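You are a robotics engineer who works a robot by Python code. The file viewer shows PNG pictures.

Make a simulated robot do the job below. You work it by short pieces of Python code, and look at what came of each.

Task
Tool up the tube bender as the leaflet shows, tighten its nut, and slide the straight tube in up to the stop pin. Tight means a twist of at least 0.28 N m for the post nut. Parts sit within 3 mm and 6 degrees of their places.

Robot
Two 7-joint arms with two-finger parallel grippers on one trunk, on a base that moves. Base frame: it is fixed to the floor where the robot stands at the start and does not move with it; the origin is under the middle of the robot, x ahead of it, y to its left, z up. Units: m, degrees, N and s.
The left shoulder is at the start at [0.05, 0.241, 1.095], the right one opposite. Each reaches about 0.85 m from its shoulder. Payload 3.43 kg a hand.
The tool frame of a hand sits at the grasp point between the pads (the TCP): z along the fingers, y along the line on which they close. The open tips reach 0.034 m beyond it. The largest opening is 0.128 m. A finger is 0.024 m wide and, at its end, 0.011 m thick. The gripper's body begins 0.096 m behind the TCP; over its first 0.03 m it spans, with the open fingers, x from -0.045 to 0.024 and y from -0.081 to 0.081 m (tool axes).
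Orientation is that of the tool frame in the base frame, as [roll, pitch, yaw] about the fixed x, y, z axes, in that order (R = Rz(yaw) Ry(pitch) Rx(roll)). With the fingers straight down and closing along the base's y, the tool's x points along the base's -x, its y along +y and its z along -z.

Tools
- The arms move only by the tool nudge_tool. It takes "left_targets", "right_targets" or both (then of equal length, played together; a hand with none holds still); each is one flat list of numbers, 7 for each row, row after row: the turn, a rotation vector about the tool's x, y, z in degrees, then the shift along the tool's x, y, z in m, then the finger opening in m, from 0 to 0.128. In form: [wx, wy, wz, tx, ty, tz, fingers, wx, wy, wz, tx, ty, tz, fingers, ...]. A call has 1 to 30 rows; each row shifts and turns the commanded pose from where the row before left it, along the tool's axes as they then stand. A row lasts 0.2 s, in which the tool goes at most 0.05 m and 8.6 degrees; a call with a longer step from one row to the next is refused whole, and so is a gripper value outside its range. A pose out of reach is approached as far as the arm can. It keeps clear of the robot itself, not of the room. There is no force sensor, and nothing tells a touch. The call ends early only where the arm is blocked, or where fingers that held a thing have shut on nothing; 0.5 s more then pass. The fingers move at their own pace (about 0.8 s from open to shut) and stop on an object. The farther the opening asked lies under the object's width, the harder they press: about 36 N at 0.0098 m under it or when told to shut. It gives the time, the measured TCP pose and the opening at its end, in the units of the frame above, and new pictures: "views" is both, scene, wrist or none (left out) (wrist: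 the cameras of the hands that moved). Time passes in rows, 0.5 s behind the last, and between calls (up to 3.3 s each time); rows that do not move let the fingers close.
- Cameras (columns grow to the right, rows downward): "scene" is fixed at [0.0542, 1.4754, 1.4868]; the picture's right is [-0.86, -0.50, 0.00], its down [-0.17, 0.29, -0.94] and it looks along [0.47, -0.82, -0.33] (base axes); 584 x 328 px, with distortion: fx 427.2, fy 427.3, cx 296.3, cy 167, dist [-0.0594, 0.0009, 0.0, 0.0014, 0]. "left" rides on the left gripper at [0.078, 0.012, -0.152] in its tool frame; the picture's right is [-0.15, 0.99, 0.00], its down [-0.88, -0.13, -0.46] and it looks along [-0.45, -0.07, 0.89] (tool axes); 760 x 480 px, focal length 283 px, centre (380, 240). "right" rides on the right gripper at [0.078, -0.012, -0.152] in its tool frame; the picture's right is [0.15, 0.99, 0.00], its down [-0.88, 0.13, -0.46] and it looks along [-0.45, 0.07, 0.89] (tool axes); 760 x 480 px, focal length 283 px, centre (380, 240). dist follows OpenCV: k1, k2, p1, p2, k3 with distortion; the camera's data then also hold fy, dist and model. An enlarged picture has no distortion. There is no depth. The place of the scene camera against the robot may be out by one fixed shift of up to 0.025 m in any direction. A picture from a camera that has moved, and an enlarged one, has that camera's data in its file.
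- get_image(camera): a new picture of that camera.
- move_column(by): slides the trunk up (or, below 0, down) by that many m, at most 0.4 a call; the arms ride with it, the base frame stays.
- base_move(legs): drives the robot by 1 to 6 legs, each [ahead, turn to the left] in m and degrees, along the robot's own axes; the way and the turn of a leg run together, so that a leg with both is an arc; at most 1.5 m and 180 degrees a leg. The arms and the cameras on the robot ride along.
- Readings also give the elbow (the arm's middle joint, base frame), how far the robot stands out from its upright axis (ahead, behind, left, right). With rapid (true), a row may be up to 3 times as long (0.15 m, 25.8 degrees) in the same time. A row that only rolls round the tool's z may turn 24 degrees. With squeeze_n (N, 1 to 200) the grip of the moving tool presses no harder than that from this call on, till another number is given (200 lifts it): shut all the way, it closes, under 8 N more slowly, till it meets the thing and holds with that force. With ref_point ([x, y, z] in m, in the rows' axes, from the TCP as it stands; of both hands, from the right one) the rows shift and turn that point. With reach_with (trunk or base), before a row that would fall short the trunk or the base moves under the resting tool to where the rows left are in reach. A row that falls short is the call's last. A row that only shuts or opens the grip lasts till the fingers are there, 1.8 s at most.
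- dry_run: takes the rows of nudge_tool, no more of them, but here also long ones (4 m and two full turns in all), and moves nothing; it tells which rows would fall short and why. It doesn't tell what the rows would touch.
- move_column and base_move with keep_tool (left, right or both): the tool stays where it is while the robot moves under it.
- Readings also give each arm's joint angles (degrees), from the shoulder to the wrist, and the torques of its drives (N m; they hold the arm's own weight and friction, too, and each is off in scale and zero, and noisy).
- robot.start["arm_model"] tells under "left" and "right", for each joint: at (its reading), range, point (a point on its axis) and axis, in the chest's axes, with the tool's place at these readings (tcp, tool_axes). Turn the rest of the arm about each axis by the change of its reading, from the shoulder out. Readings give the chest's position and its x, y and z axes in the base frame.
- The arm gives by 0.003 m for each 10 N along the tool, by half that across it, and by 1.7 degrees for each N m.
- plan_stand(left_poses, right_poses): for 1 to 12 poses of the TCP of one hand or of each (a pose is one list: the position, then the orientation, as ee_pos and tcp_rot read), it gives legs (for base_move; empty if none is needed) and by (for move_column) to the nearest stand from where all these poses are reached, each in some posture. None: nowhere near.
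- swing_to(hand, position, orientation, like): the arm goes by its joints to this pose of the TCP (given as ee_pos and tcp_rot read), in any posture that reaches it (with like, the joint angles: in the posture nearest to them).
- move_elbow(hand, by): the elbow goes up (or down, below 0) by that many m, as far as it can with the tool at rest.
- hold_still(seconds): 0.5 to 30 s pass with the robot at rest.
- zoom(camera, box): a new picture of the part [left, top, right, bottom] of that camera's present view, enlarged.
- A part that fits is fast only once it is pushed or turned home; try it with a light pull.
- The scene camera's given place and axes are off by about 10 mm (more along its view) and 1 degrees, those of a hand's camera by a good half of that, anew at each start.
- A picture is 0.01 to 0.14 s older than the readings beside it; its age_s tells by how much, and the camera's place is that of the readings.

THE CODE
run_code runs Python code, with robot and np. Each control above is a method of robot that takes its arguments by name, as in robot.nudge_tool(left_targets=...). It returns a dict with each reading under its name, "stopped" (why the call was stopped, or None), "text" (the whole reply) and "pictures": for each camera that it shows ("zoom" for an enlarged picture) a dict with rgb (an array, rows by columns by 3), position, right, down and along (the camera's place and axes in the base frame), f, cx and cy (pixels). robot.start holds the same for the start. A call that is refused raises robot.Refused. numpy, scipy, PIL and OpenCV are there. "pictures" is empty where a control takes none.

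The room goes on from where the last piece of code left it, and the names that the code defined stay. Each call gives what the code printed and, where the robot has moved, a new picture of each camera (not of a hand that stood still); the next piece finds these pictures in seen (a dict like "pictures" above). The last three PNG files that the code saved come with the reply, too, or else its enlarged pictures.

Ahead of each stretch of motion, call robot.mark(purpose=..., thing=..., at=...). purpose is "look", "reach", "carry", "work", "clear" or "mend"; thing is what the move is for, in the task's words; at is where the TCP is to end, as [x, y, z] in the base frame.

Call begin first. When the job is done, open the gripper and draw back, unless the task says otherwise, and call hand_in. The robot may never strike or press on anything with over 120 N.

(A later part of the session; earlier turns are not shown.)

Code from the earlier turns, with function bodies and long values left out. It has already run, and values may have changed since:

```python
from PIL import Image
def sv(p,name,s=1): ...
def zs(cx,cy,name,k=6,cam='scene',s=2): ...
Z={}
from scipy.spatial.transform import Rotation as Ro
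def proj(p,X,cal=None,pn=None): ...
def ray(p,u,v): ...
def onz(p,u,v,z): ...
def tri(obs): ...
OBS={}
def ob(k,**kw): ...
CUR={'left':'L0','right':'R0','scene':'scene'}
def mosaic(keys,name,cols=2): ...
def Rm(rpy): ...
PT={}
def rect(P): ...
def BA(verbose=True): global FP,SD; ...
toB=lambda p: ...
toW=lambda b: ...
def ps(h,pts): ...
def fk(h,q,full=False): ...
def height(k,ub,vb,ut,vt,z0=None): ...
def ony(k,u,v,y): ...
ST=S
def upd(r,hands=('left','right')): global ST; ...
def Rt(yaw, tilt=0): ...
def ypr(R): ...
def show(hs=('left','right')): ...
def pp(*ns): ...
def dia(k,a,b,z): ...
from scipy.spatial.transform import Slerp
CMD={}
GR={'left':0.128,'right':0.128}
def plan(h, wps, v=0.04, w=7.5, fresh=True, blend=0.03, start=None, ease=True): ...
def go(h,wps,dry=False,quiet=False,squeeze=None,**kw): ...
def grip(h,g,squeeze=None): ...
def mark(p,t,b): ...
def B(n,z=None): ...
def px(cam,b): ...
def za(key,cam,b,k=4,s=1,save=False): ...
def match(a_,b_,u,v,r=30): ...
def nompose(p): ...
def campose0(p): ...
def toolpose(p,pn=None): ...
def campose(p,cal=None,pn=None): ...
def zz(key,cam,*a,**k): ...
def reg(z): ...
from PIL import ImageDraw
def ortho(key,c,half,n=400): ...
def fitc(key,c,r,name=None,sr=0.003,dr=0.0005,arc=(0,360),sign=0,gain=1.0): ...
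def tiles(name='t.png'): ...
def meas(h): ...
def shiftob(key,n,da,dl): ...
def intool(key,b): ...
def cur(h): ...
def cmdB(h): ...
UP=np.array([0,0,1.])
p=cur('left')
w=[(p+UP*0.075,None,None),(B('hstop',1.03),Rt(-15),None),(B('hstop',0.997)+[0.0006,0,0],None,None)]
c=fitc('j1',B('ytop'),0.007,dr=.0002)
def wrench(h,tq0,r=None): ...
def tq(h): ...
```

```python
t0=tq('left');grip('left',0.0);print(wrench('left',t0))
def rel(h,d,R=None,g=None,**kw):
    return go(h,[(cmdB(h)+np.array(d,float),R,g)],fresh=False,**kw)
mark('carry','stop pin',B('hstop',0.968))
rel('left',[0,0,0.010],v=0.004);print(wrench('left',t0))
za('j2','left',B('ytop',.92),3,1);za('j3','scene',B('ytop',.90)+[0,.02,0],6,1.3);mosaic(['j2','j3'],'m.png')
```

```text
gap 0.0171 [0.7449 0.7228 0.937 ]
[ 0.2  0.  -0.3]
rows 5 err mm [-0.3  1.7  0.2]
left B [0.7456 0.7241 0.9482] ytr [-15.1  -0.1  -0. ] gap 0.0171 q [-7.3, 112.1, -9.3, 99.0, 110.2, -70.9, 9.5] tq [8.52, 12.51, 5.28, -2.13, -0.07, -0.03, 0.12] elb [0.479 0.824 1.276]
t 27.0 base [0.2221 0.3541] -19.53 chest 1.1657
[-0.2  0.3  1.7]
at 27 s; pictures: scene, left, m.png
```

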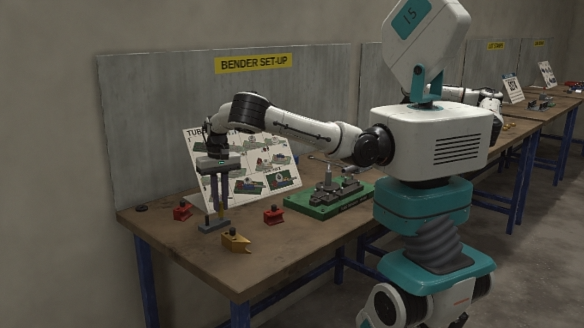

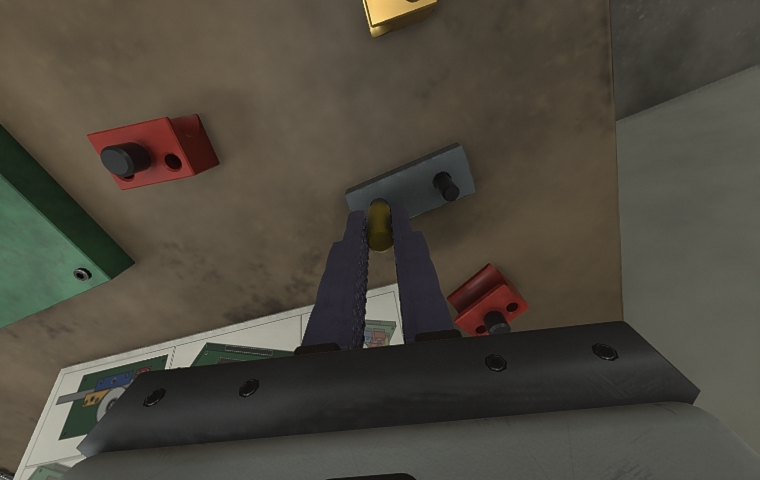

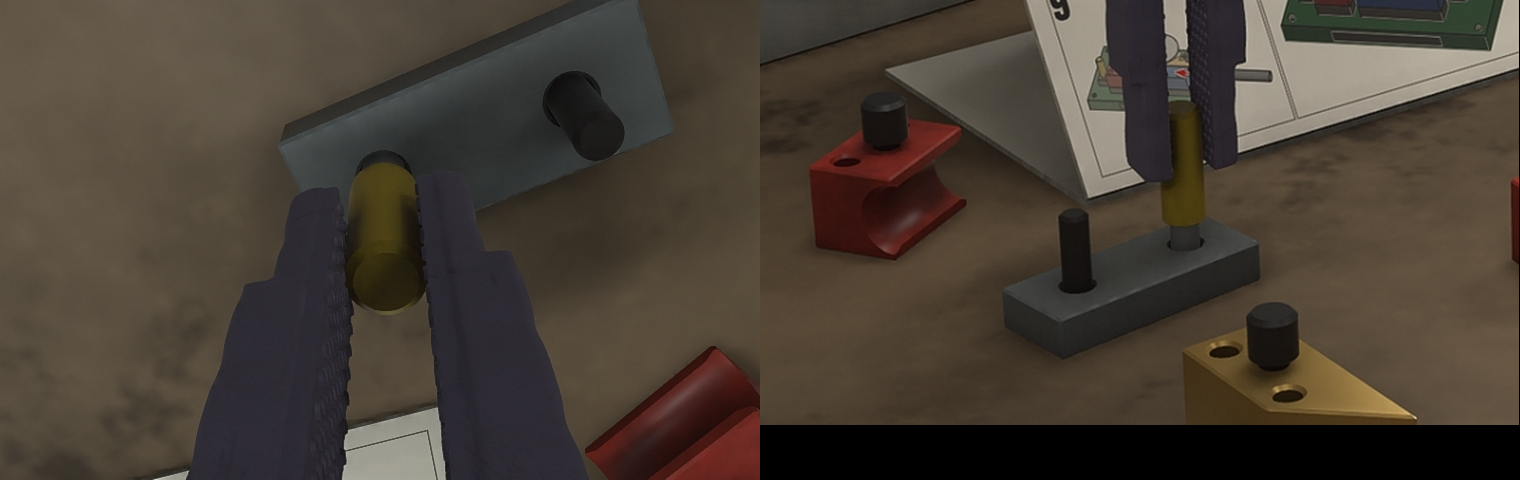

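```python
def plan(h,wps,v=0.04,w=7.5,fresh=True,blend=0.03,start=None,ease=True,acc=0.012):
    p0,Ra=start if start is not None else (meas(h) if fresh or h not in CMD else CMD[h])
    P=[p0];Rs=[Ra];G=[GR[h]];V=[]
    for wp in wps:
        p,R,g=wp[:3];P.append(toW(p));Rs.append(Rs[-1] if R is None else R);G.append(G[-1] if g is None else g);V.append(wp[3] if len(wp)>3 else v)
    P=np.array(P);n=len(P)-1;M=400
    s=np.linspace(0,n,n*M+1);X=np.stack([np.interp(s,range(n+1),P[:,i]) for i in range(3)],1)
    L=np.linalg.norm(np.diff(P,axis=0),axis=1)
    for i in range(1,n):
        b=min(blend,L[i-1]*0.45,L[i]*0.45)
        if b<1e-4: continue
        A=P[i]+(P[i-1]-P[i])*b/L[i-1];Bb=P[i]+(P[i+1]-P[i])*b/L[i]
        dd=np.where(s<i,(s-i)*L[i-1],(s-i)*L[i]);m=(np.abs(dd)<b)&(np.abs(s-i)<0.5);t=((dd[m]+b)/(2*b))[:,None]
        X[m]=(1-t)**2*A+2*t*(1-t)*P[i]+t**2*Bb
    sl=Slerp(range(n+1),Ro.from_matrix(np.array(Rs)));Q=sl(s)
    dl=np.linalg.norm(np.diff(X,axis=0),axis=1);da=np.degrees((Q[:-1].inv()*Q[1:]).magnitude())/w*0.04
    ds=np.maximum(dl,da)+1e-10;vm=ds/np.maximum(np.maximum(dl/np.repeat(V,M),da/0.04),ds/0.04)
    u=np.r_[0,np.minimum(vm[:-1],vm[1:]),0]
    for i in range(len(ds)): u[i+1]=min(u[i+1],np.sqrt(u[i]**2+2*acc*ds[i]))
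    for i in range(len(ds)-1,-1,-1): u[i]=min(u[i],np.sqrt(u[i+1]**2+2*acc*ds[i]))
    C=np.r_[0,np.cumsum(2*ds/(u[:-1]+u[1:]))];N=max(1,int(np.ceil(C[-1])))
    sk=np.clip(np.interp(np.arange(1,N+1)/N*C[-1],C,s),0,n)
    rows=[];pp_,Rp=p0,Ra;poses=[]
    for u in sk:
        p=np.array([np.interp(u,s,X[:,i]) for i in range(3)]);R=sl(u).as_matrix()
        rows.append(list(np.degrees(Ro.from_matrix(Rp.T@R).as_rotvec()))+list(Rp.T@(p-pp_))+[float(np.clip(np.interp(u,range(n+1),G),0,0.128))]);pp_,Rp=p,R;poses.append((p,R))
    return rows,poses
p=cmdB('left');w=[(p+UP*0.014,None,None,0.005),(p+UP*0.07,None,None),(B('hstop',1.025),Rt(-15),None),(B('hstop',0.995)-[0.0008,0,0],None,None,0.015)]
go('left',w,fresh=False)
za('j2','left',B('hstop'),2.5,2,True);za('j3','scene',B('hstop',.93),6,2,True)
```

```text
rows 17 err mm [-1.  -0.6  0.6]
left B [0.5898 0.4444 0.9956] ytr [-15.1  -0.1  -0. ] gap 0.017 q [-30.9, 136.0, 39.1, 133.8, 118.7, -63.8, 68.7] tq [9.34, 3.39, 3.84, -2.66, -0.2, 0.15, 0.03] elb [0.543 0.716 1.356]
t 30.7 base [0.2221 0.3541] -19.53 chest 1.1641
at 31 s; pictures: scene, left, j2.png, j3.png
```

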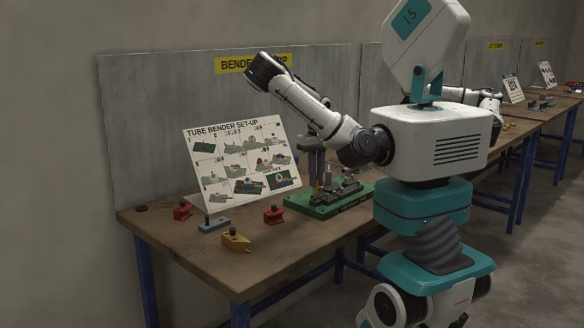

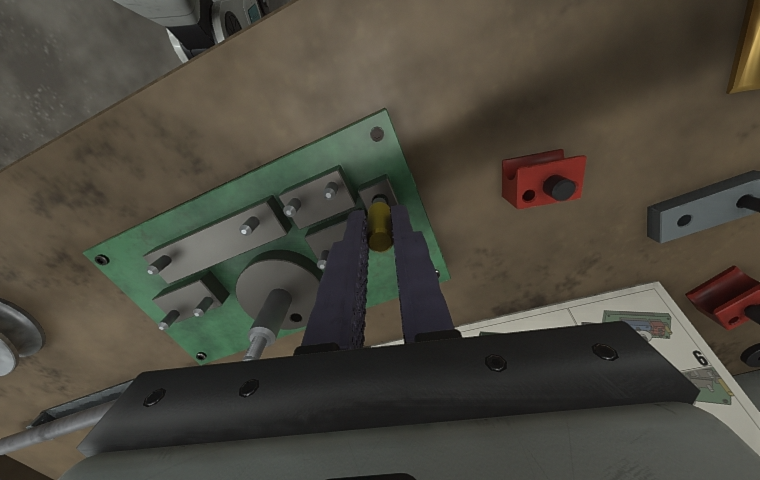

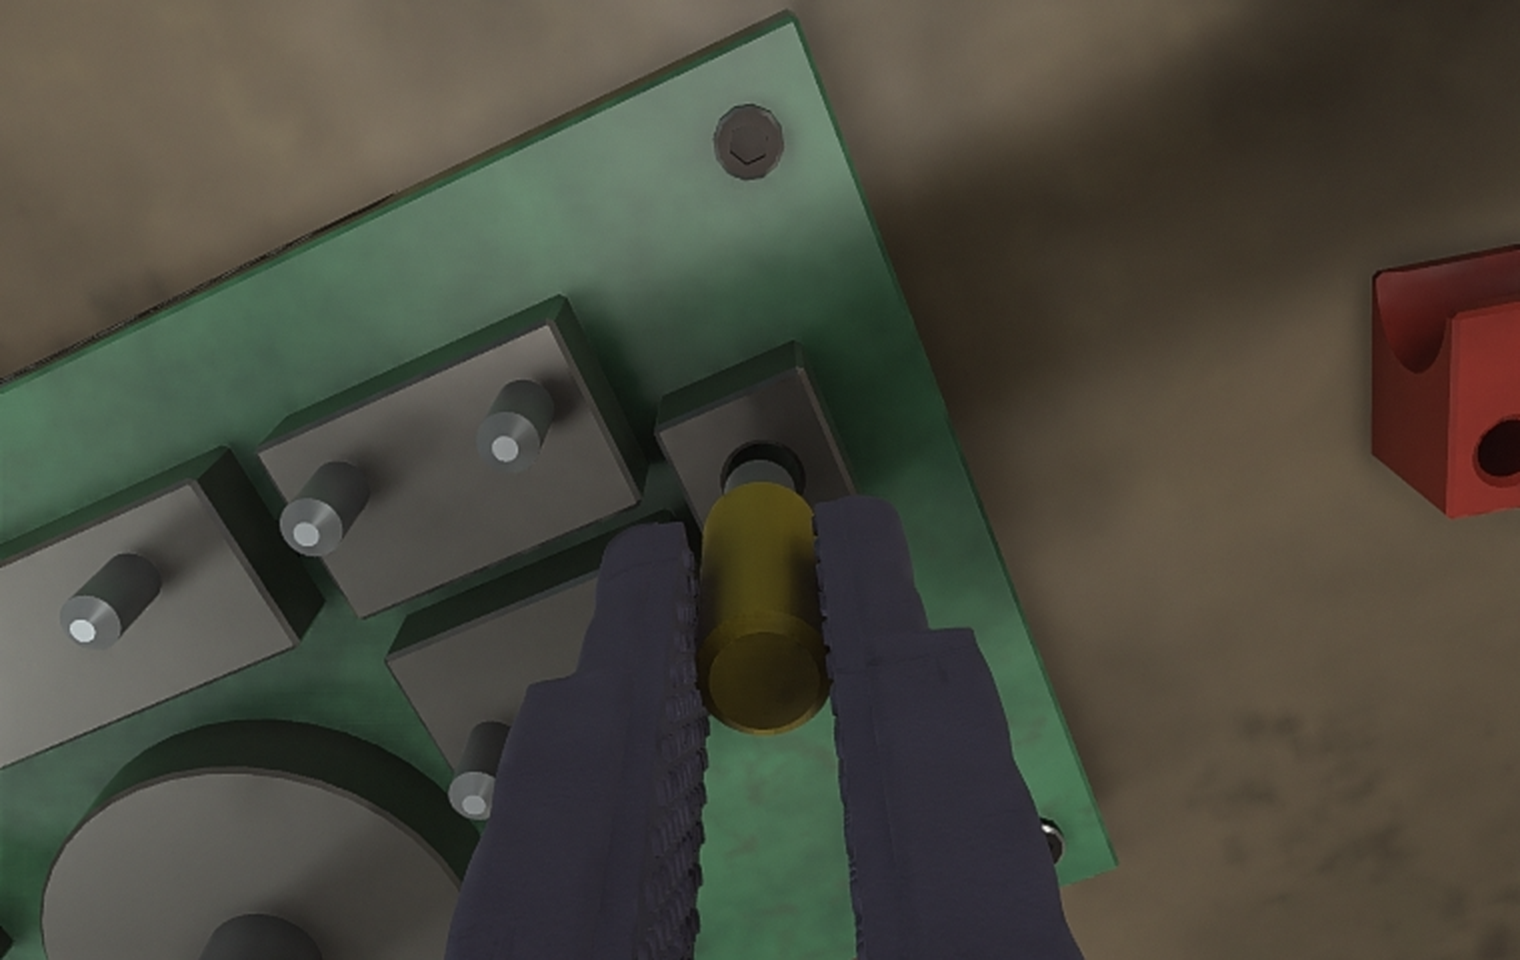

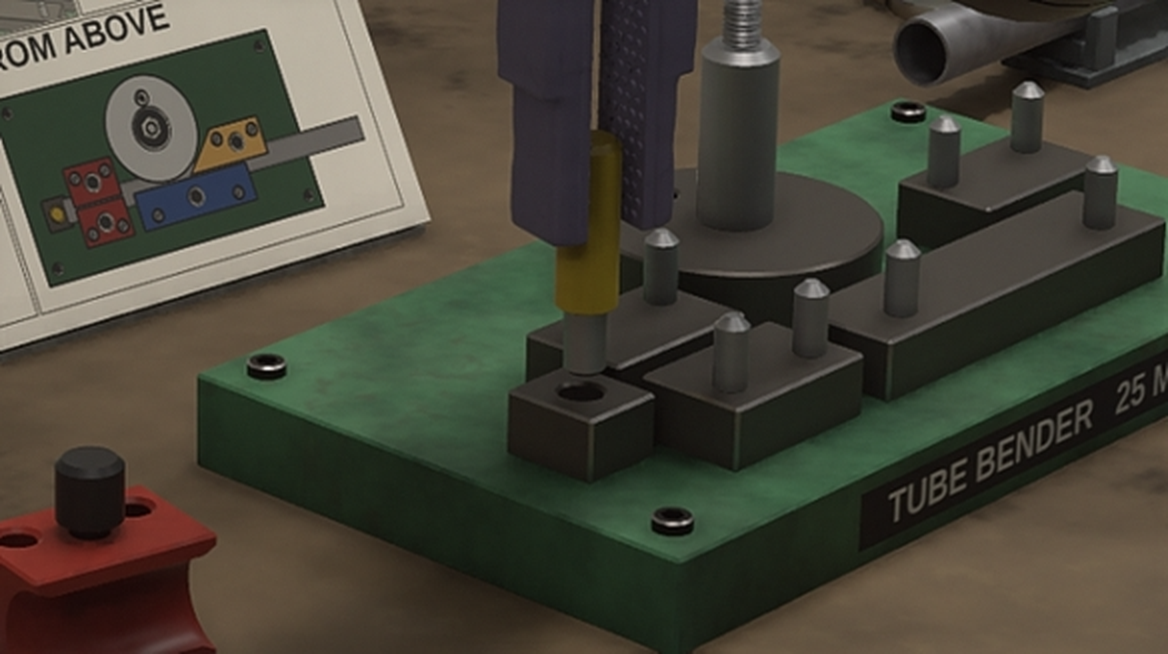

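```python
ob('j2',fL=(505,449),fR=(306,534),bL=(82,630),kL=(473,803));za('j4','left',B('wL'),3.2)
for n in ['bR','wR','wL']: fitc('j4',B(n),0.002,n,sign=-1,dr=.0002)
za('j5','left',B('hdrive'),6);fitc('j5',B('hdrive'),0.0074,'hdrive',dr=.0002);za('j6','left',B('r1k',.9),5);fitc('j6',B('r1k'),0.0075,'r1k',dr=.0002);fitc('j6',B('r1hR'),0.007,'r1hR',dr=.0002);tiles()
BA();pp('hstop','hdrive','stud');print(cur('left'))
a_=tri([('j2',758,492),('j3',584.5,364)]);b_=tri([('j2',763,483),('j3',580,389)]);c_=tri([('j2',764,681),('j3',592,137)]);print(toB(a_[0]),a_[1],toB(b_[0]),b_[1],toB(c_[0]),c_[1])
```

```text
j4 bR [0.5642 0.2345 0.9324] d [0.33 0.28] r 2.04
j4 wR [0.6203 0.1954 0.9325] d [0.53 0.07] r 2.07
j4 wL [0.6202 0.2394 0.9324] d [0.48 0.05] r 2.07
j5 hdrive [0.6783 0.3094 0.9103] d [0.2 0.4] r 7.31
j6 r1k [0.6406 0.5907 0.9202] d [0.2  0.53] r 7.48
j6 r1hR [0.6445 0.5713 0.8985] d [0.68 0.68] r 7.02
cost 397.8 n 225 FP [-0.0002  0.0009 -0.0001]
scene [ 0.59 -0.39 -0.88] [-4.1 13.8 -4.8] sd [0.05 0.04 0.04] [1.1 1.3 1. ]
left [-0.34  0.52 -0.11] [-1.7 -4.8  1.1] sd [0.07 0.05 0.05] [0.3 0.4 0.9]
right [ 0.77 -0.16 -0.52] [ 4.7 -1.2  1. ] sd [0.07 0.06 0.05] [0.3 0.5 0.9]
[('j2', 'kL', array([182.5, -65.6])), ('g2', 'r1k', array([1.3, 4.5])), ('fl1', 'fing', array([ 1.4, -5.6]))]
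hstop [0.5917 0.4449 0.9102] [0.4 0.4 1. ]
hdrive [0.6781 0.3091 0.9103] [0.4 0.5 1. ]
stud [0.6467 0.3092 0.9912] [0.4 0.5 1. ]
[0.5897 0.4455 0.9952]
[0.5905 0.4451 0.9189] [0.3, 0.3] [0.5919 0.4453 0.9109] [0.1, 0.1] [0.5904 0.4453 0.9871] [0.1, 0.1]
at 31 s; pictures: t.png
```

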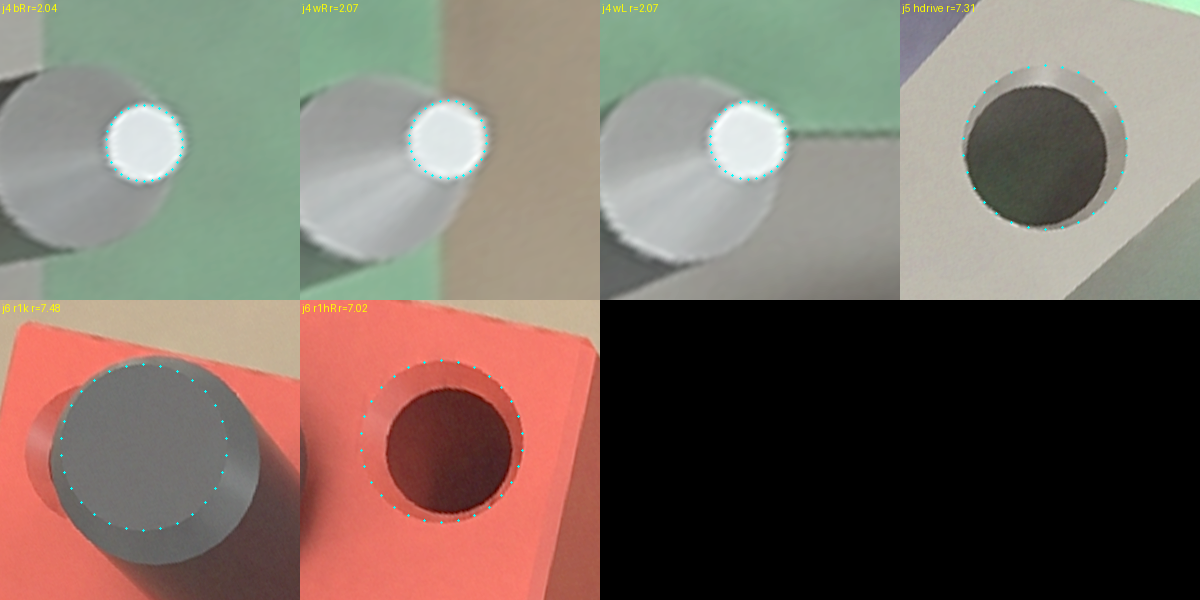

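```python
OBS['kL']=[o for o in OBS['kL'] if o[0]!='j2'];ob('j2',kR=(473,803));BA(False)
t0=tq('left');p=cmdB('left')+[0.0013,-0.0001,0]
go('left',[(p-UP*0.005,None,None),(p-UP*0.024,None,None)],fresh=False,v=0.004,blend=0.001);print(wrench('left',t0))
za('j2','left',B('hstop',.93),3,1);za('j3','scene',B('hstop',.93),6,1.3);mosaic(['j2','j3'],'m.png')
```

```text
rows 7 err mm [-1.3  1.4  0.2]
left B [0.5907 0.4463 0.9712] ytr [-15.1  -0.3   0.2] gap 0.017 q [-36.7, 135.1, 40.1, 134.3, 112.9, -62.7, 71.9] tq [9.38, 3.39, 4.96, -3.65, -0.29, 0.46, -0.01] elb [0.56  0.712 1.339]
t 32.4 base [0.2221 0.3541] -19.53 chest 1.1644
[ 0.6 -1.4  2.3]
at 32 s; pictures: scene, left, m.png
```

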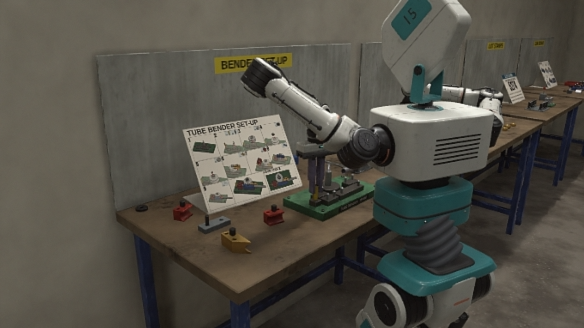

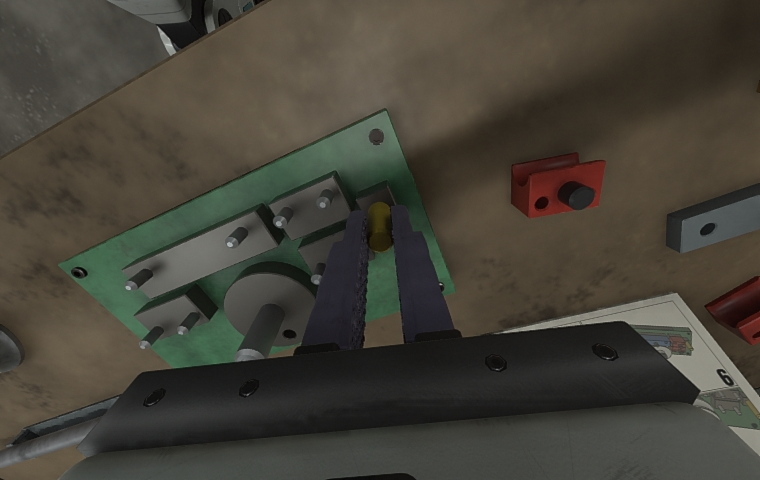

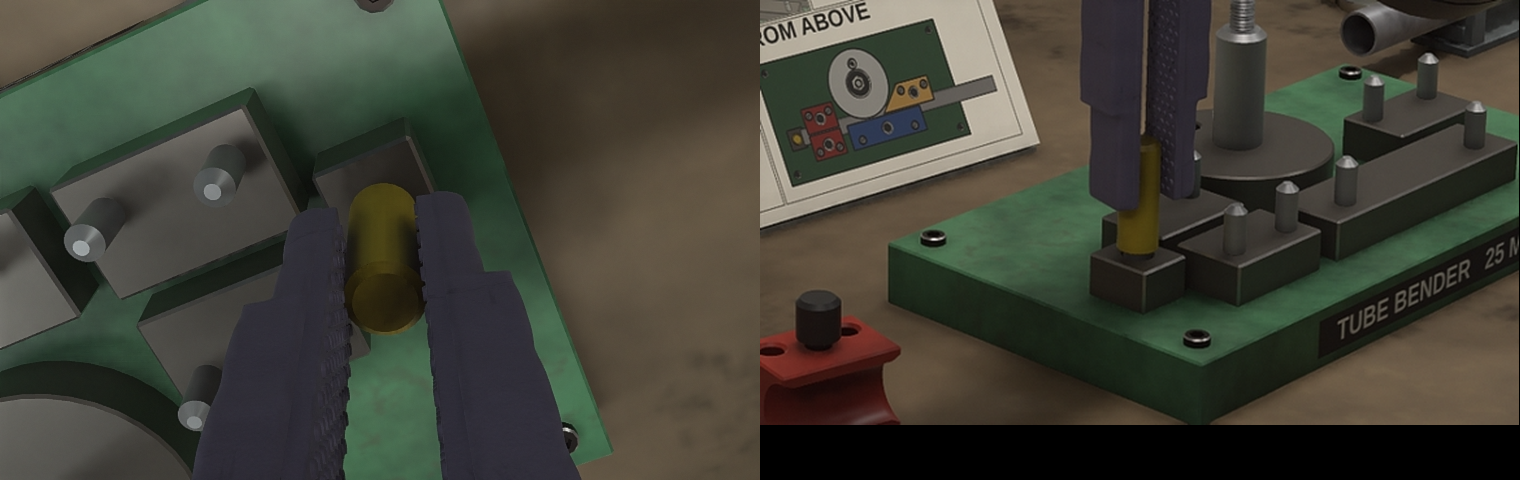

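```python
mark('work','stop pin',B('hstop',0.968))
t1=tq('left');rel('left',[-0.0003,0.0003,-0.007],v=0.003);print(wrench('left',t0),wrench('left',t1))
za('j2','left',B('hstop',.93),3,1);za('j3','scene',B('hstop',.93),6,1.3);mosaic(['j2','j3'],'m.png')
```

```text
rows 3 err mm [-1.2  0.4  3.7]
left B [0.5906 0.4456 0.9677] ytr [-15.   -0.4   0.2] gap 0.017 q [-37.2, 135.3, 39.8, 134.1, 112.6, -62.3, 71.8] tq [7.35, 2.67, 2.52, -2.61, -1.13, 0.99, 0.06] elb [0.562 0.712 1.337]
t 33.2 base [0.222  0.3542] -19.53 chest 1.1644
[  4.2  -3.2 -12.2] [  3.6  -1.8 -14.5]
at 33 s; pictures: scene, m.png
```

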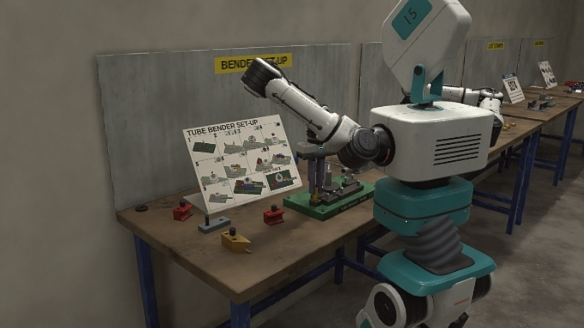

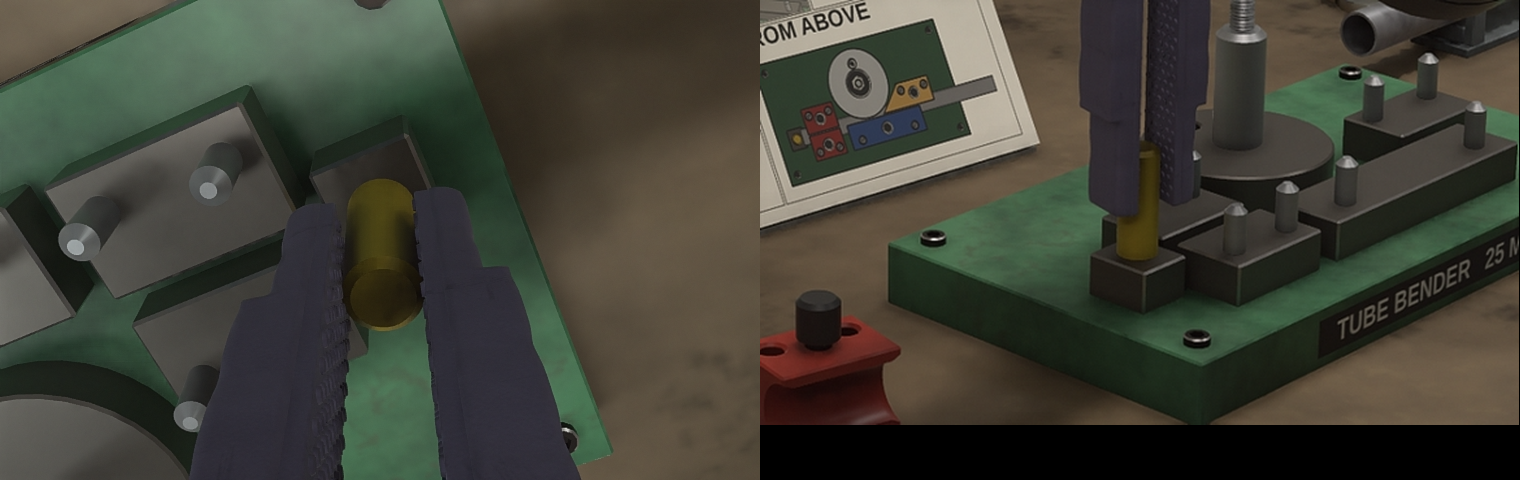

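```python
rel('left',[0,0,0.0062],v=0.003);print(wrench('left',t0),wrench('left',t1))
za('j2','left',B('hstop',.93),3,1);za('j3','scene',B('hstop',.93),6,1.3);mosaic(['j2','j3'],'m.png')
```

```text
rows 3 err mm [-0.7  0.7 -0.2]
left B [0.591  0.4459 0.97  ] ytr [-15.1  -0.5  -0.1] gap 0.017 q [-36.6, 134.7, 39.8, 134.4, 112.8, -62.5, 71.6] tq [10.62, 2.7, 3.91, -2.92, -0.65, 0.12, 0.07] elb [0.56  0.715 1.34 ]
t 34.1 base [0.2221 0.3541] -19.53 chest 1.165
[1.9 0.3 1. ] [ 1.3  1.7 -1.3]
at 34 s; pictures: scene, m.png
```

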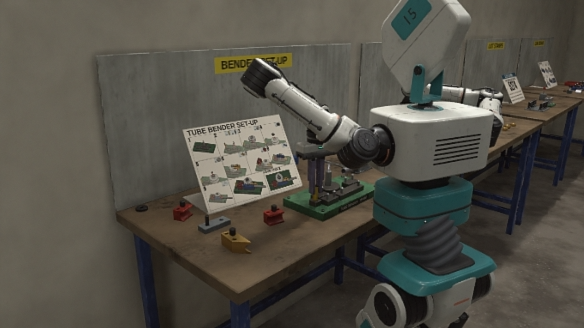

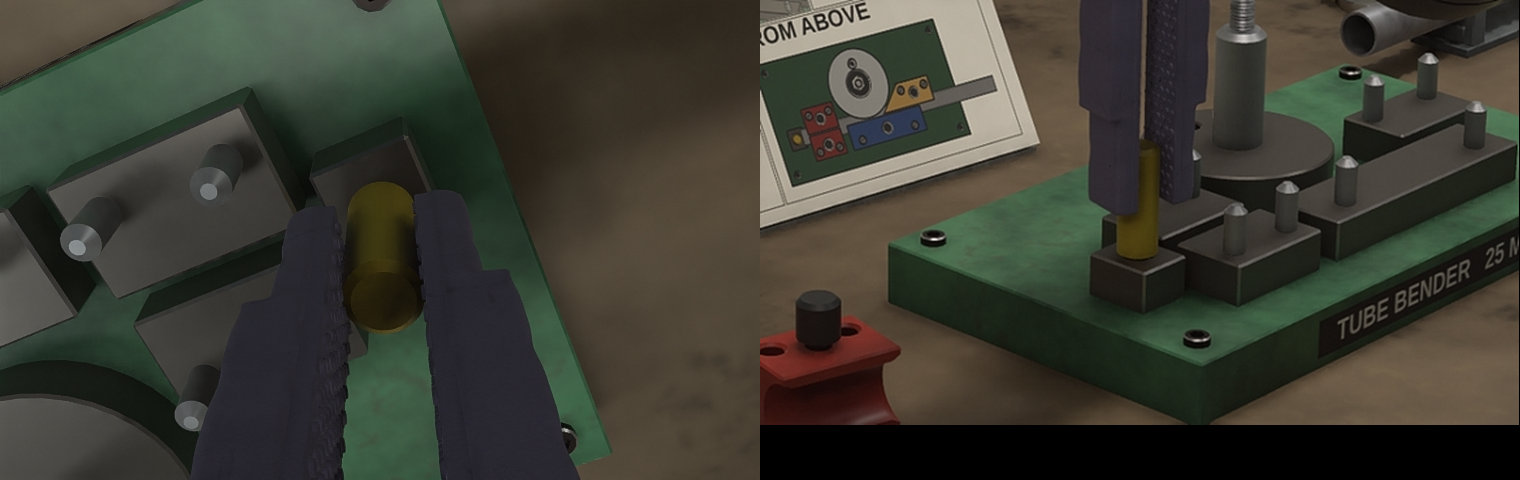

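```python
import os,glob
fs=sorted(glob.glob('**/*zoom*.png',recursive=True));print(os.getcwd(),fs[-8:])
u,v=proj(Z['j3'],toW(B('hstop',.93)))/1.3
ims=[Image.open(f) for f in fs[-6:] if Image.open(f).width==584]
M=Image.new('RGB',(1500,900))
for i,im in enumerate(ims): M.paste(im.crop((int(u)-41,int(v)-75,int(u)+42,int(v)+75)).resize((498,900),Image.LANCZOS),(500*i,0))
d=ImageDraw.Draw(M)
for t in np.radians(np.arange(0,360,20)):
    q=(proj(Z['j3'],toW(B('hstop')+[.009*np.cos(t),.009*np.sin(t),0]))/1.3-[int(u)-41,int(v)-75])*6
    for i in range(3): d.ellipse([q[0]+500*i-1.5,q[1]-1.5,q[0]+500*i+1.5,q[1]+1.5],fill=(0,255,255))
M.save('m.png')
```

```text
/workdir/runs/start0 ['pics/105_zoom.png', 'pics/107_zoom.png', 'pics/110_zoom.png', 'pics/112_zoom.png', 'pics/116_zoom.png', 'pics/118_zoom.png', 'pics/122_zoom.png', 'pics/124_zoom.png']
at 34 s; pictures: m.png
```

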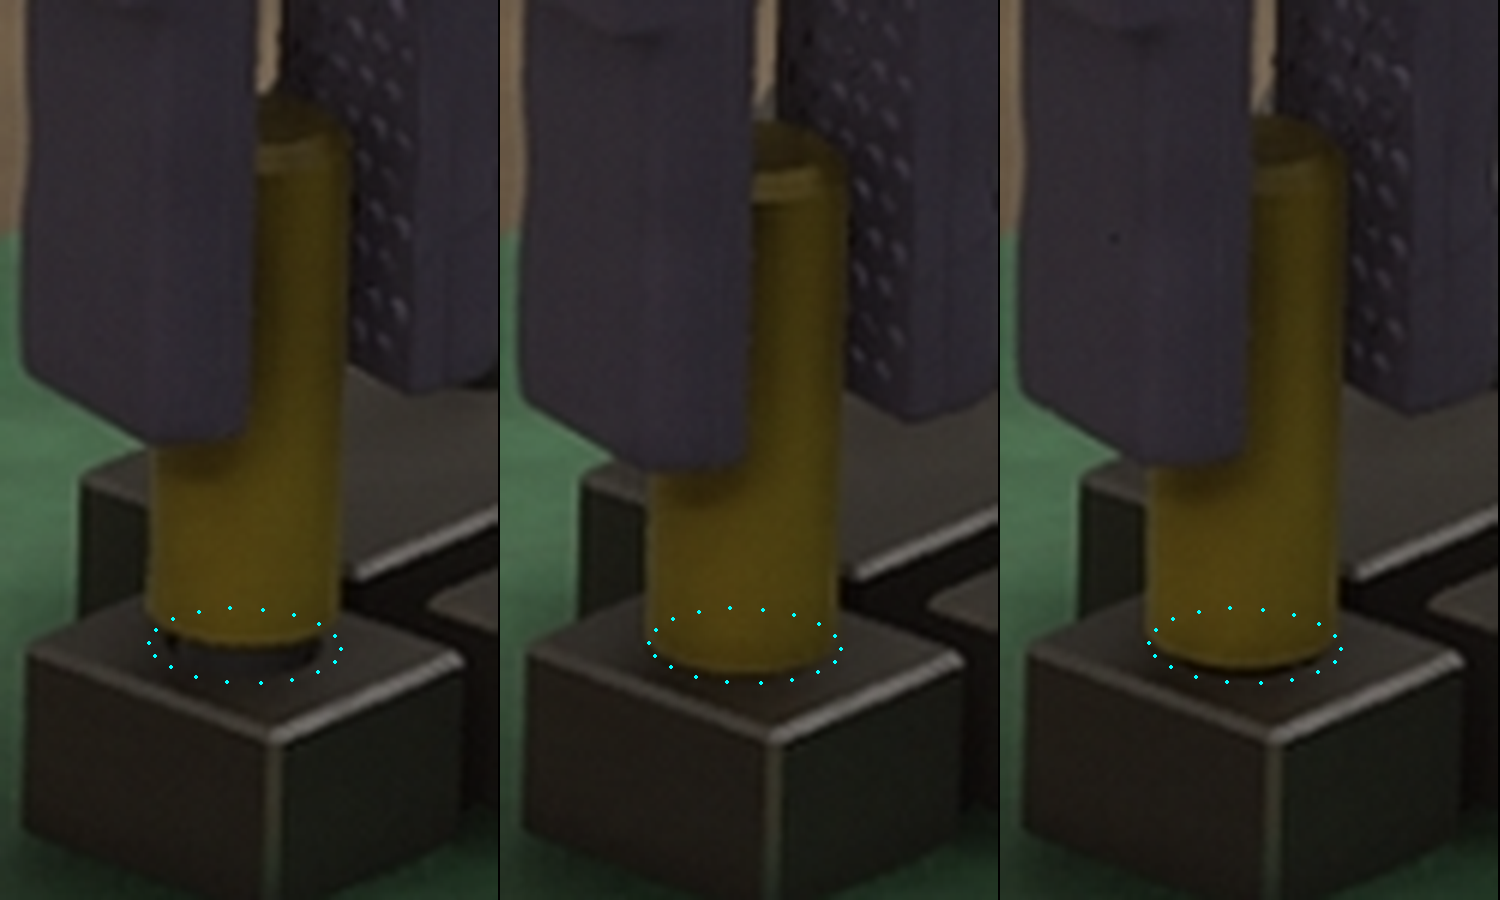

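```python
CR=[]
def crop(b,hw=41,hh=60,k=5):
    z=za('cr','scene',b,6,1);u,v=proj(z,toW(b));CR.append(Image.fromarray(z['rgb']).crop((int(u)-hw,int(v)-hh,int(u)+hw,int(v)+hh)).resize((2*hw*k,2*hh*k),Image.LANCZOS))
def crops(name='c.png'):
    M=Image.new('RGB',(sum(i.width for i in CR),max(i.height for i in CR)));x=0
    for i in CR: M.paste(i,(x,0));x+=i.width
    M.point(lambda t:min(255,int(t*1.5))).save(name);CR.clear()
rel('left',[0,0,-0.010],v=0.004,quiet=True);print(cur('left'),wrench('left',t0));crop(B('hstop',.93))
rel('left',[0,0,0.0115],v=0.004,quiet=True);print(cur('left'),wrench('left',t0));crop(B('hstop',.93));crops()
```

```text
[0.5911 0.445  0.969 ] [  4.6  -4.  -20.1]
[0.5914 0.4454 0.9715] [0.7 0.4 1.6]
at 36 s; pictures: scene, c.png
```

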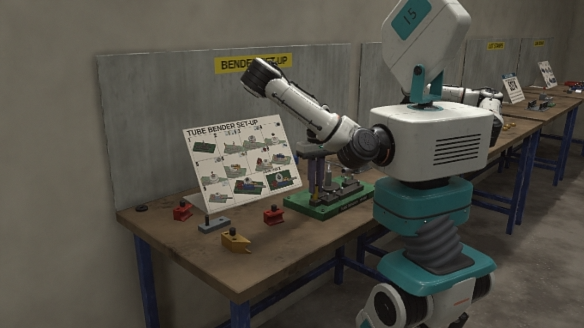

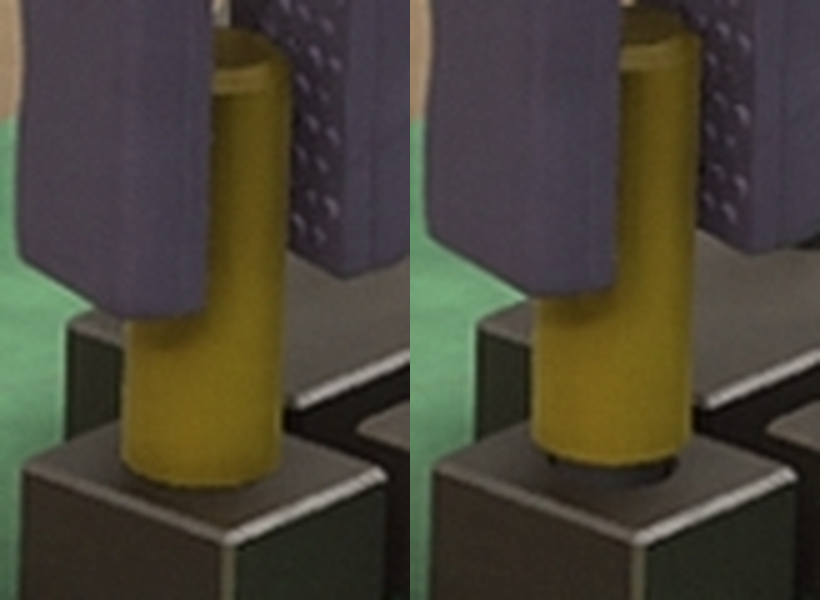

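```python
rel('left',[0,0,-0.0048],v=0.004,quiet=True);print(cur('left'),wrench('left',t0))
mark('clear','stop pin',B('hstop',1.01));grip('left',0.03)
mark('reach','drive pin',B('btop',0.923))
p=cmdB('left');go('left',[(p+UP*0.065,None,None),(B('btop',0.99),Rt(-22),0.028),(B('btop',0.95),None,None),(B('btop',0.9235),None,None,0.015)],fresh=False,blend=0.025)
za('j1','left',B('btop',.9),3.5,1,True);c=fitc('j1',B('btop',0.9082),0.0062,dr=.0002);print(intool('j1',c),cur('left'));tiles();crop(B('hstop',.93));crops()
```

```text
[0.5909 0.4458 0.967 ] [ 2.1 -2.7 -5.8]
gap 0.03 [0.5904 0.4447 0.9658]
rows 17 err mm [-2.   1.   0.4]
left B [0.7441 0.7773 0.9239] ytr [-21.9  -0.2  -0.1] gap 0.03 q [-16.9, 80.7, 25.1, 92.9, 81.4, -98.6, -3.5] tq [6.16, 12.34, 6.31, 0.64, -0.12, 0.0, 0.05] elb [0.458 0.85  1.121]
t 41.1 base [0.2221 0.3541] -19.53 chest 1.1636
j1 None [0.746  0.7764 0.9082] d [0.   0.13] r 6.0
[-0.0017 -0.0004  0.0161] [0.7447 0.7774 0.9243]
at 41 s; pictures: scene, left, j1.png, t.png, c.png
```

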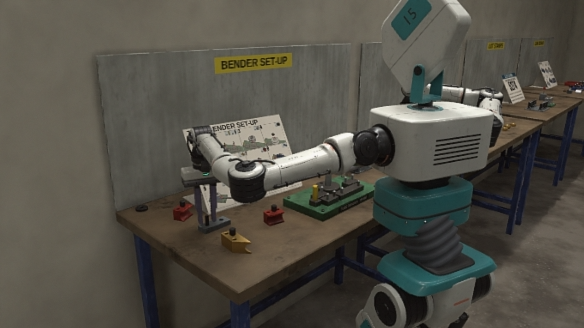

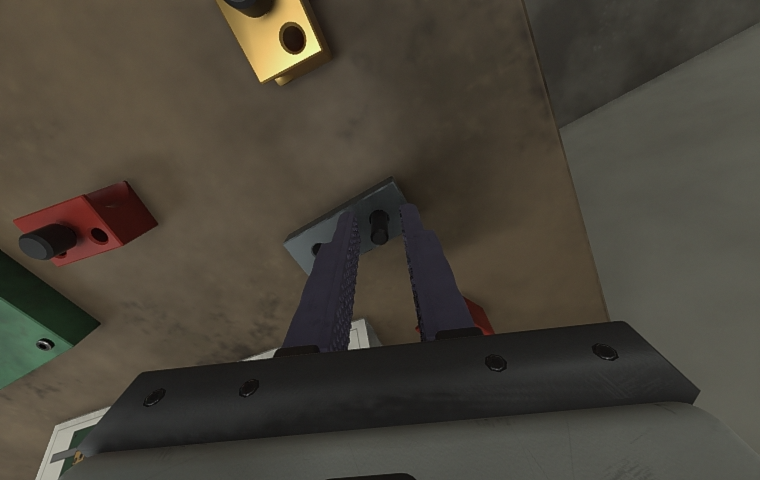

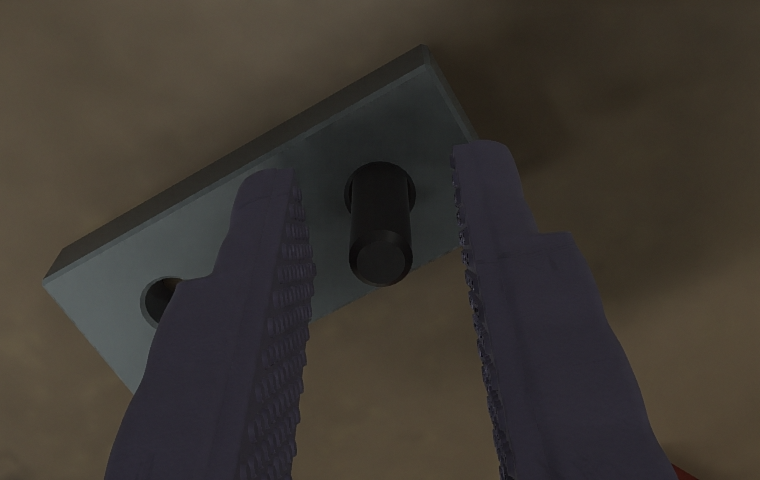

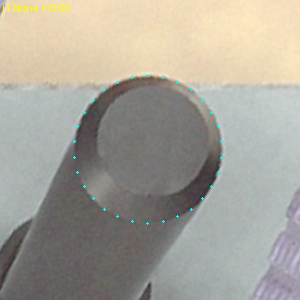

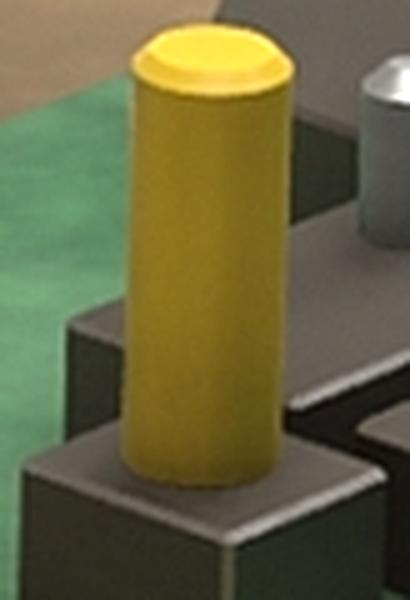

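```python
rel('left',[0.0020,-0.0012,0],g=0.022,quiet=True);grip('left',0)
za('j1','left',B('btop',.9),3.5,1);c=fitc('j1',B('btop',0.9082),0.006,dr=.0002);OFF=intool('j1',c);print(OFF)
mark('carry','drive pin',B('hdrive',0.951))
p=cmdB('left');q=B('hdrive',0.983)+[0.0015,-0.0008,0]
go('left',[(p+UP*0.022,None,None,0.005),(p+UP*0.08,None,None),([q[0]+.002,q[1],1.045],Rt(-18),None),(q,None,None,0.014)],fresh=False,blend=0.02)
za('j2','left',B('hdrive'),2.5,2,True);za('j3','scene',B('hdrive',.93),6,2,True);tiles()
```

```text
gap 0.0104 [0.7451 0.7769 0.9241]
j1 None [0.7456 0.7775 0.9082] d [-0.47  1.2 ] r 5.98
[0.0002 0.0001 0.0157]
rows 25 err mm [-0.7 -0.1  0.7]
left B [0.6789 0.3083 0.9837] ytr [-17.7   0.1   0.1] gap 0.0104 q [90.3, 30.4, -80.0, 100.7, 92.0, -100.0, 72.2] tq [14.88, 0.79, 6.28, -0.1, -0.1, 0.04, 0.04] elb [0.657 0.602 1.168]
t 49.0 base [0.2221 0.3541] -19.53 chest 1.1626
at 49 s; pictures: scene, left, j2.png, j3.png, t.png
```

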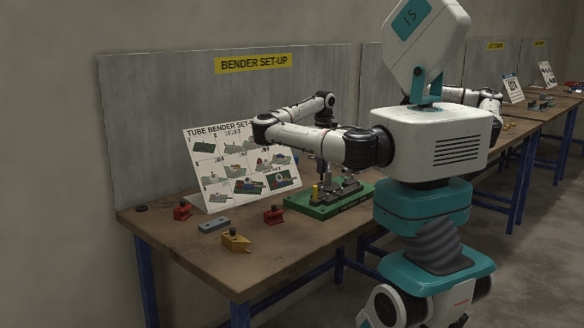

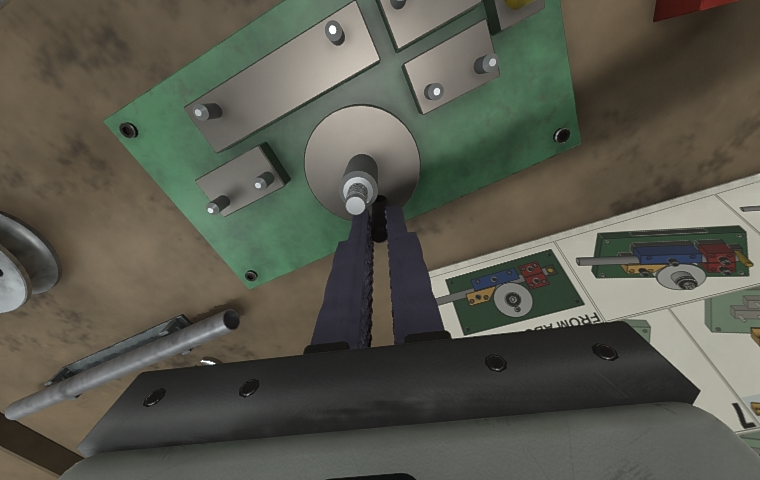

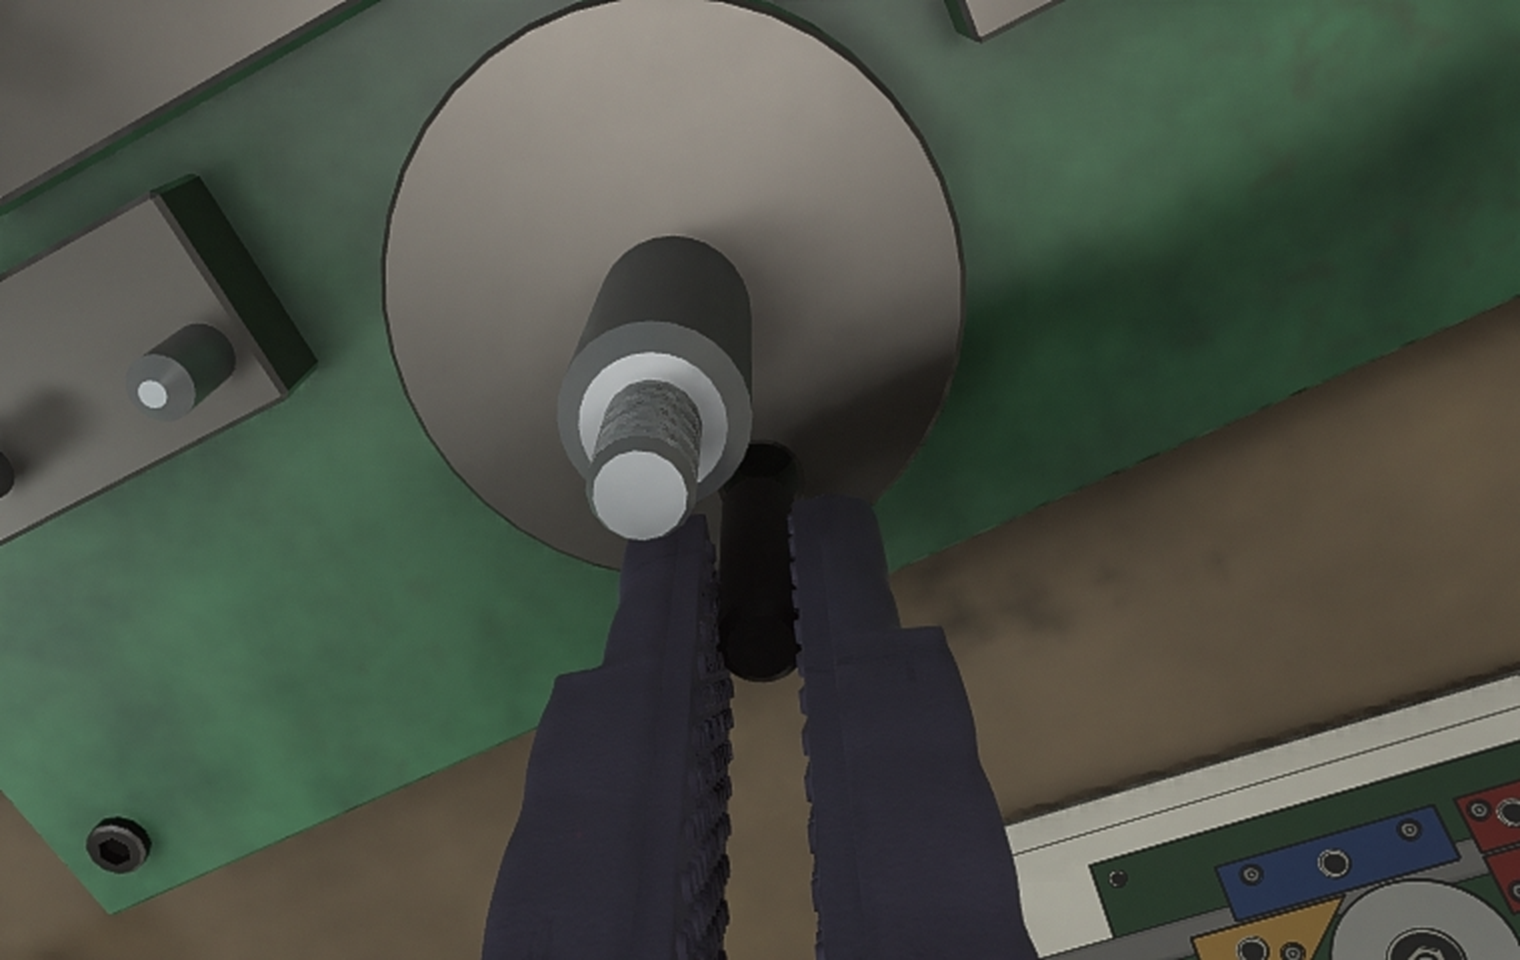

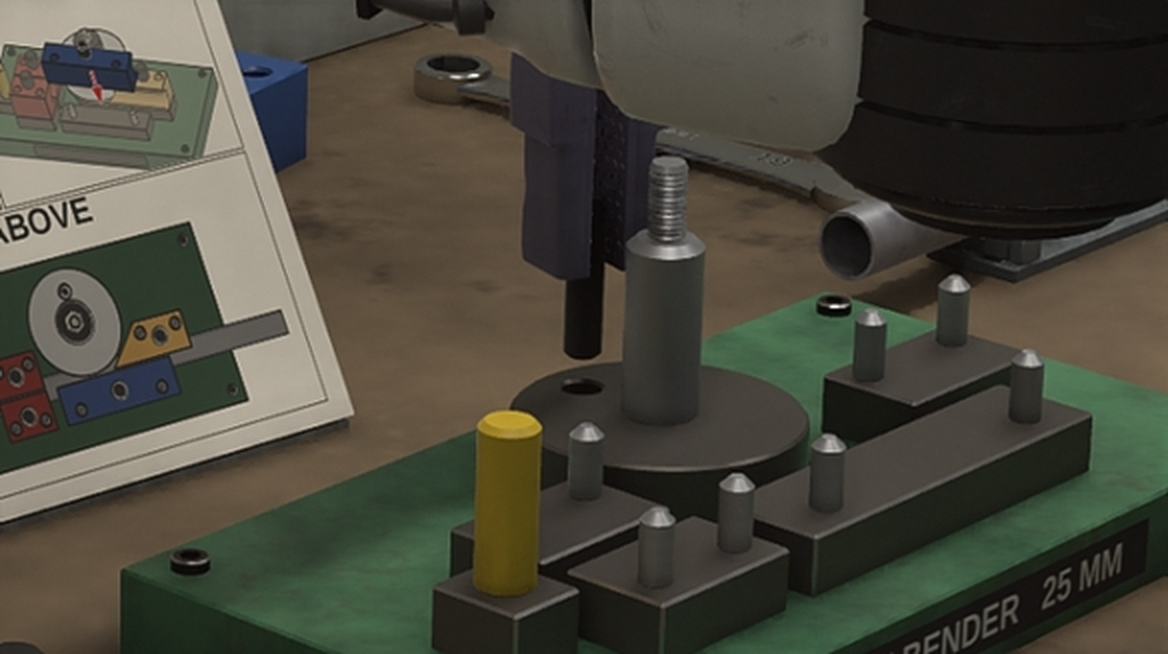

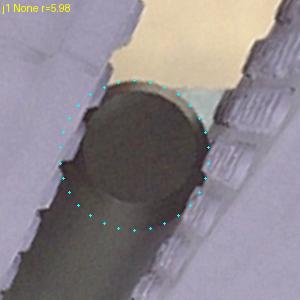

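```python
RAD={**{n:(0.00205,-1) for n in ['bR','bL','wR','wL','fR','fL','kR','kL']},'stud':(0.0048,-1),'r1k':(.0075,0),'r2k':(.0075,0),'wk':(.0075,0),'ytop2':(.007,0)}
def look(h,names):
    for n in names:
        key=f'{CUR[h]}_{n}';za(key,h,B(n),6);fitc(key,B(n),RAD[n][0],n,sign=RAD[n][1],dr=.0002)
look('left',['bR','bL','wR','wL','kR','kL','stud']);tiles()
ob('j3',ytop2=(510,422));BA();pp('hdrive','stud');t,R=meas('left');print(cur('left'),ypr(R),toB(t+R@[0.0002,0,0.062]))
a_=tri([('j2',758,505),('j3',583,349)]);b_=tri([('j2',760,482),('j3',582,385)]);print(toB(a_[0]),a_[1],toB(b_[0]),b_[1])
```

```text
L23_bR bR [0.5648 0.2344 0.9325] d [0.92 0.13] r 2.01
L23_bL bL [0.5648 0.334  0.9325] d [ 1.   -0.32] r 2.01
L23_wR wR [0.6206 0.1955 0.9325] d [0.72 0.2 ] r 2.03
L23_wL wL [0.6205 0.2394 0.9325] d [0.72 0.  ] r 2.01
L23_kR kR [0.6204 0.3768 0.9325] d [ 0.8 -0.6] r 2.03
L23_kL kL [0.6203 0.4126 0.9324] d [ 0.8  -0.72] r 2.01
L23_stud stud [0.6473 0.3092 0.9912] d [ 0.68 -0.2 ] r 4.98
cost 9656.4 n 239 FP [-0.0002  0.0009 -0.0001]
scene [ 0.53 -0.41 -0.89] [-3.7 12.9 -5.5] sd [0.05 0.04 0.04] [1.1 1.3 1. ]
left [-0.23  0.58 -0.11] [-1.8 -4.4  0.6] sd [0.07 0.05 0.05] [0.3 0.4 0.9]
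right [ 0.8  -0.21 -0.53] [ 4.9 -1.1  1.5] sd [0.07 0.06 0.05] [0.3 0.5 0.9]
[('h1', 'fR', array([-4.7,  5.2])), ('g1', 'fL', array([-4.2,  1.7])), ('g1', 'kR', array([-1.9, -5.2])), ('L23_bR', 'bR', array([2. , 7.1])), ('j2', 'bL', array([  433.5, -1000.7])), ('j2', 'fR', array([  538.7, -1091. ])), ('j2', 'fL', array([  651.1, -1197.4])), ('j2', 'kR', array([ 549.3, -866.8])), ('L23_bL', 'bL', array([-12.6,  16.4])), ('L23_kR', 'kR', array([-29.2,  13.8])), ('L23_kL', 'kL', array([-28.1,  12.1])), ('g2', 'r1k', array([1.5, 4.7])), ('L23_stud', 'stud', array([-4.2, -1. ])), ('fl1', 'fing', array([ 2. , -6.2]))]
hdrive [0.6784 0.3087 0.9094] [0.4 0.5 1. ]
stud [0.6474 0.3097 0.9906] [0.4 0.4 1. ]
[0.6786 0.3098 0.9858] [-17.7935   0.0563   0.1952] [0.6785 0.31   0.9238]
[0.6776 0.3101 0.9224] [0.3, 0.3] [0.6779 0.3101 0.9105] [0.6, 0.6]
at 49 s; pictures: t.png
```

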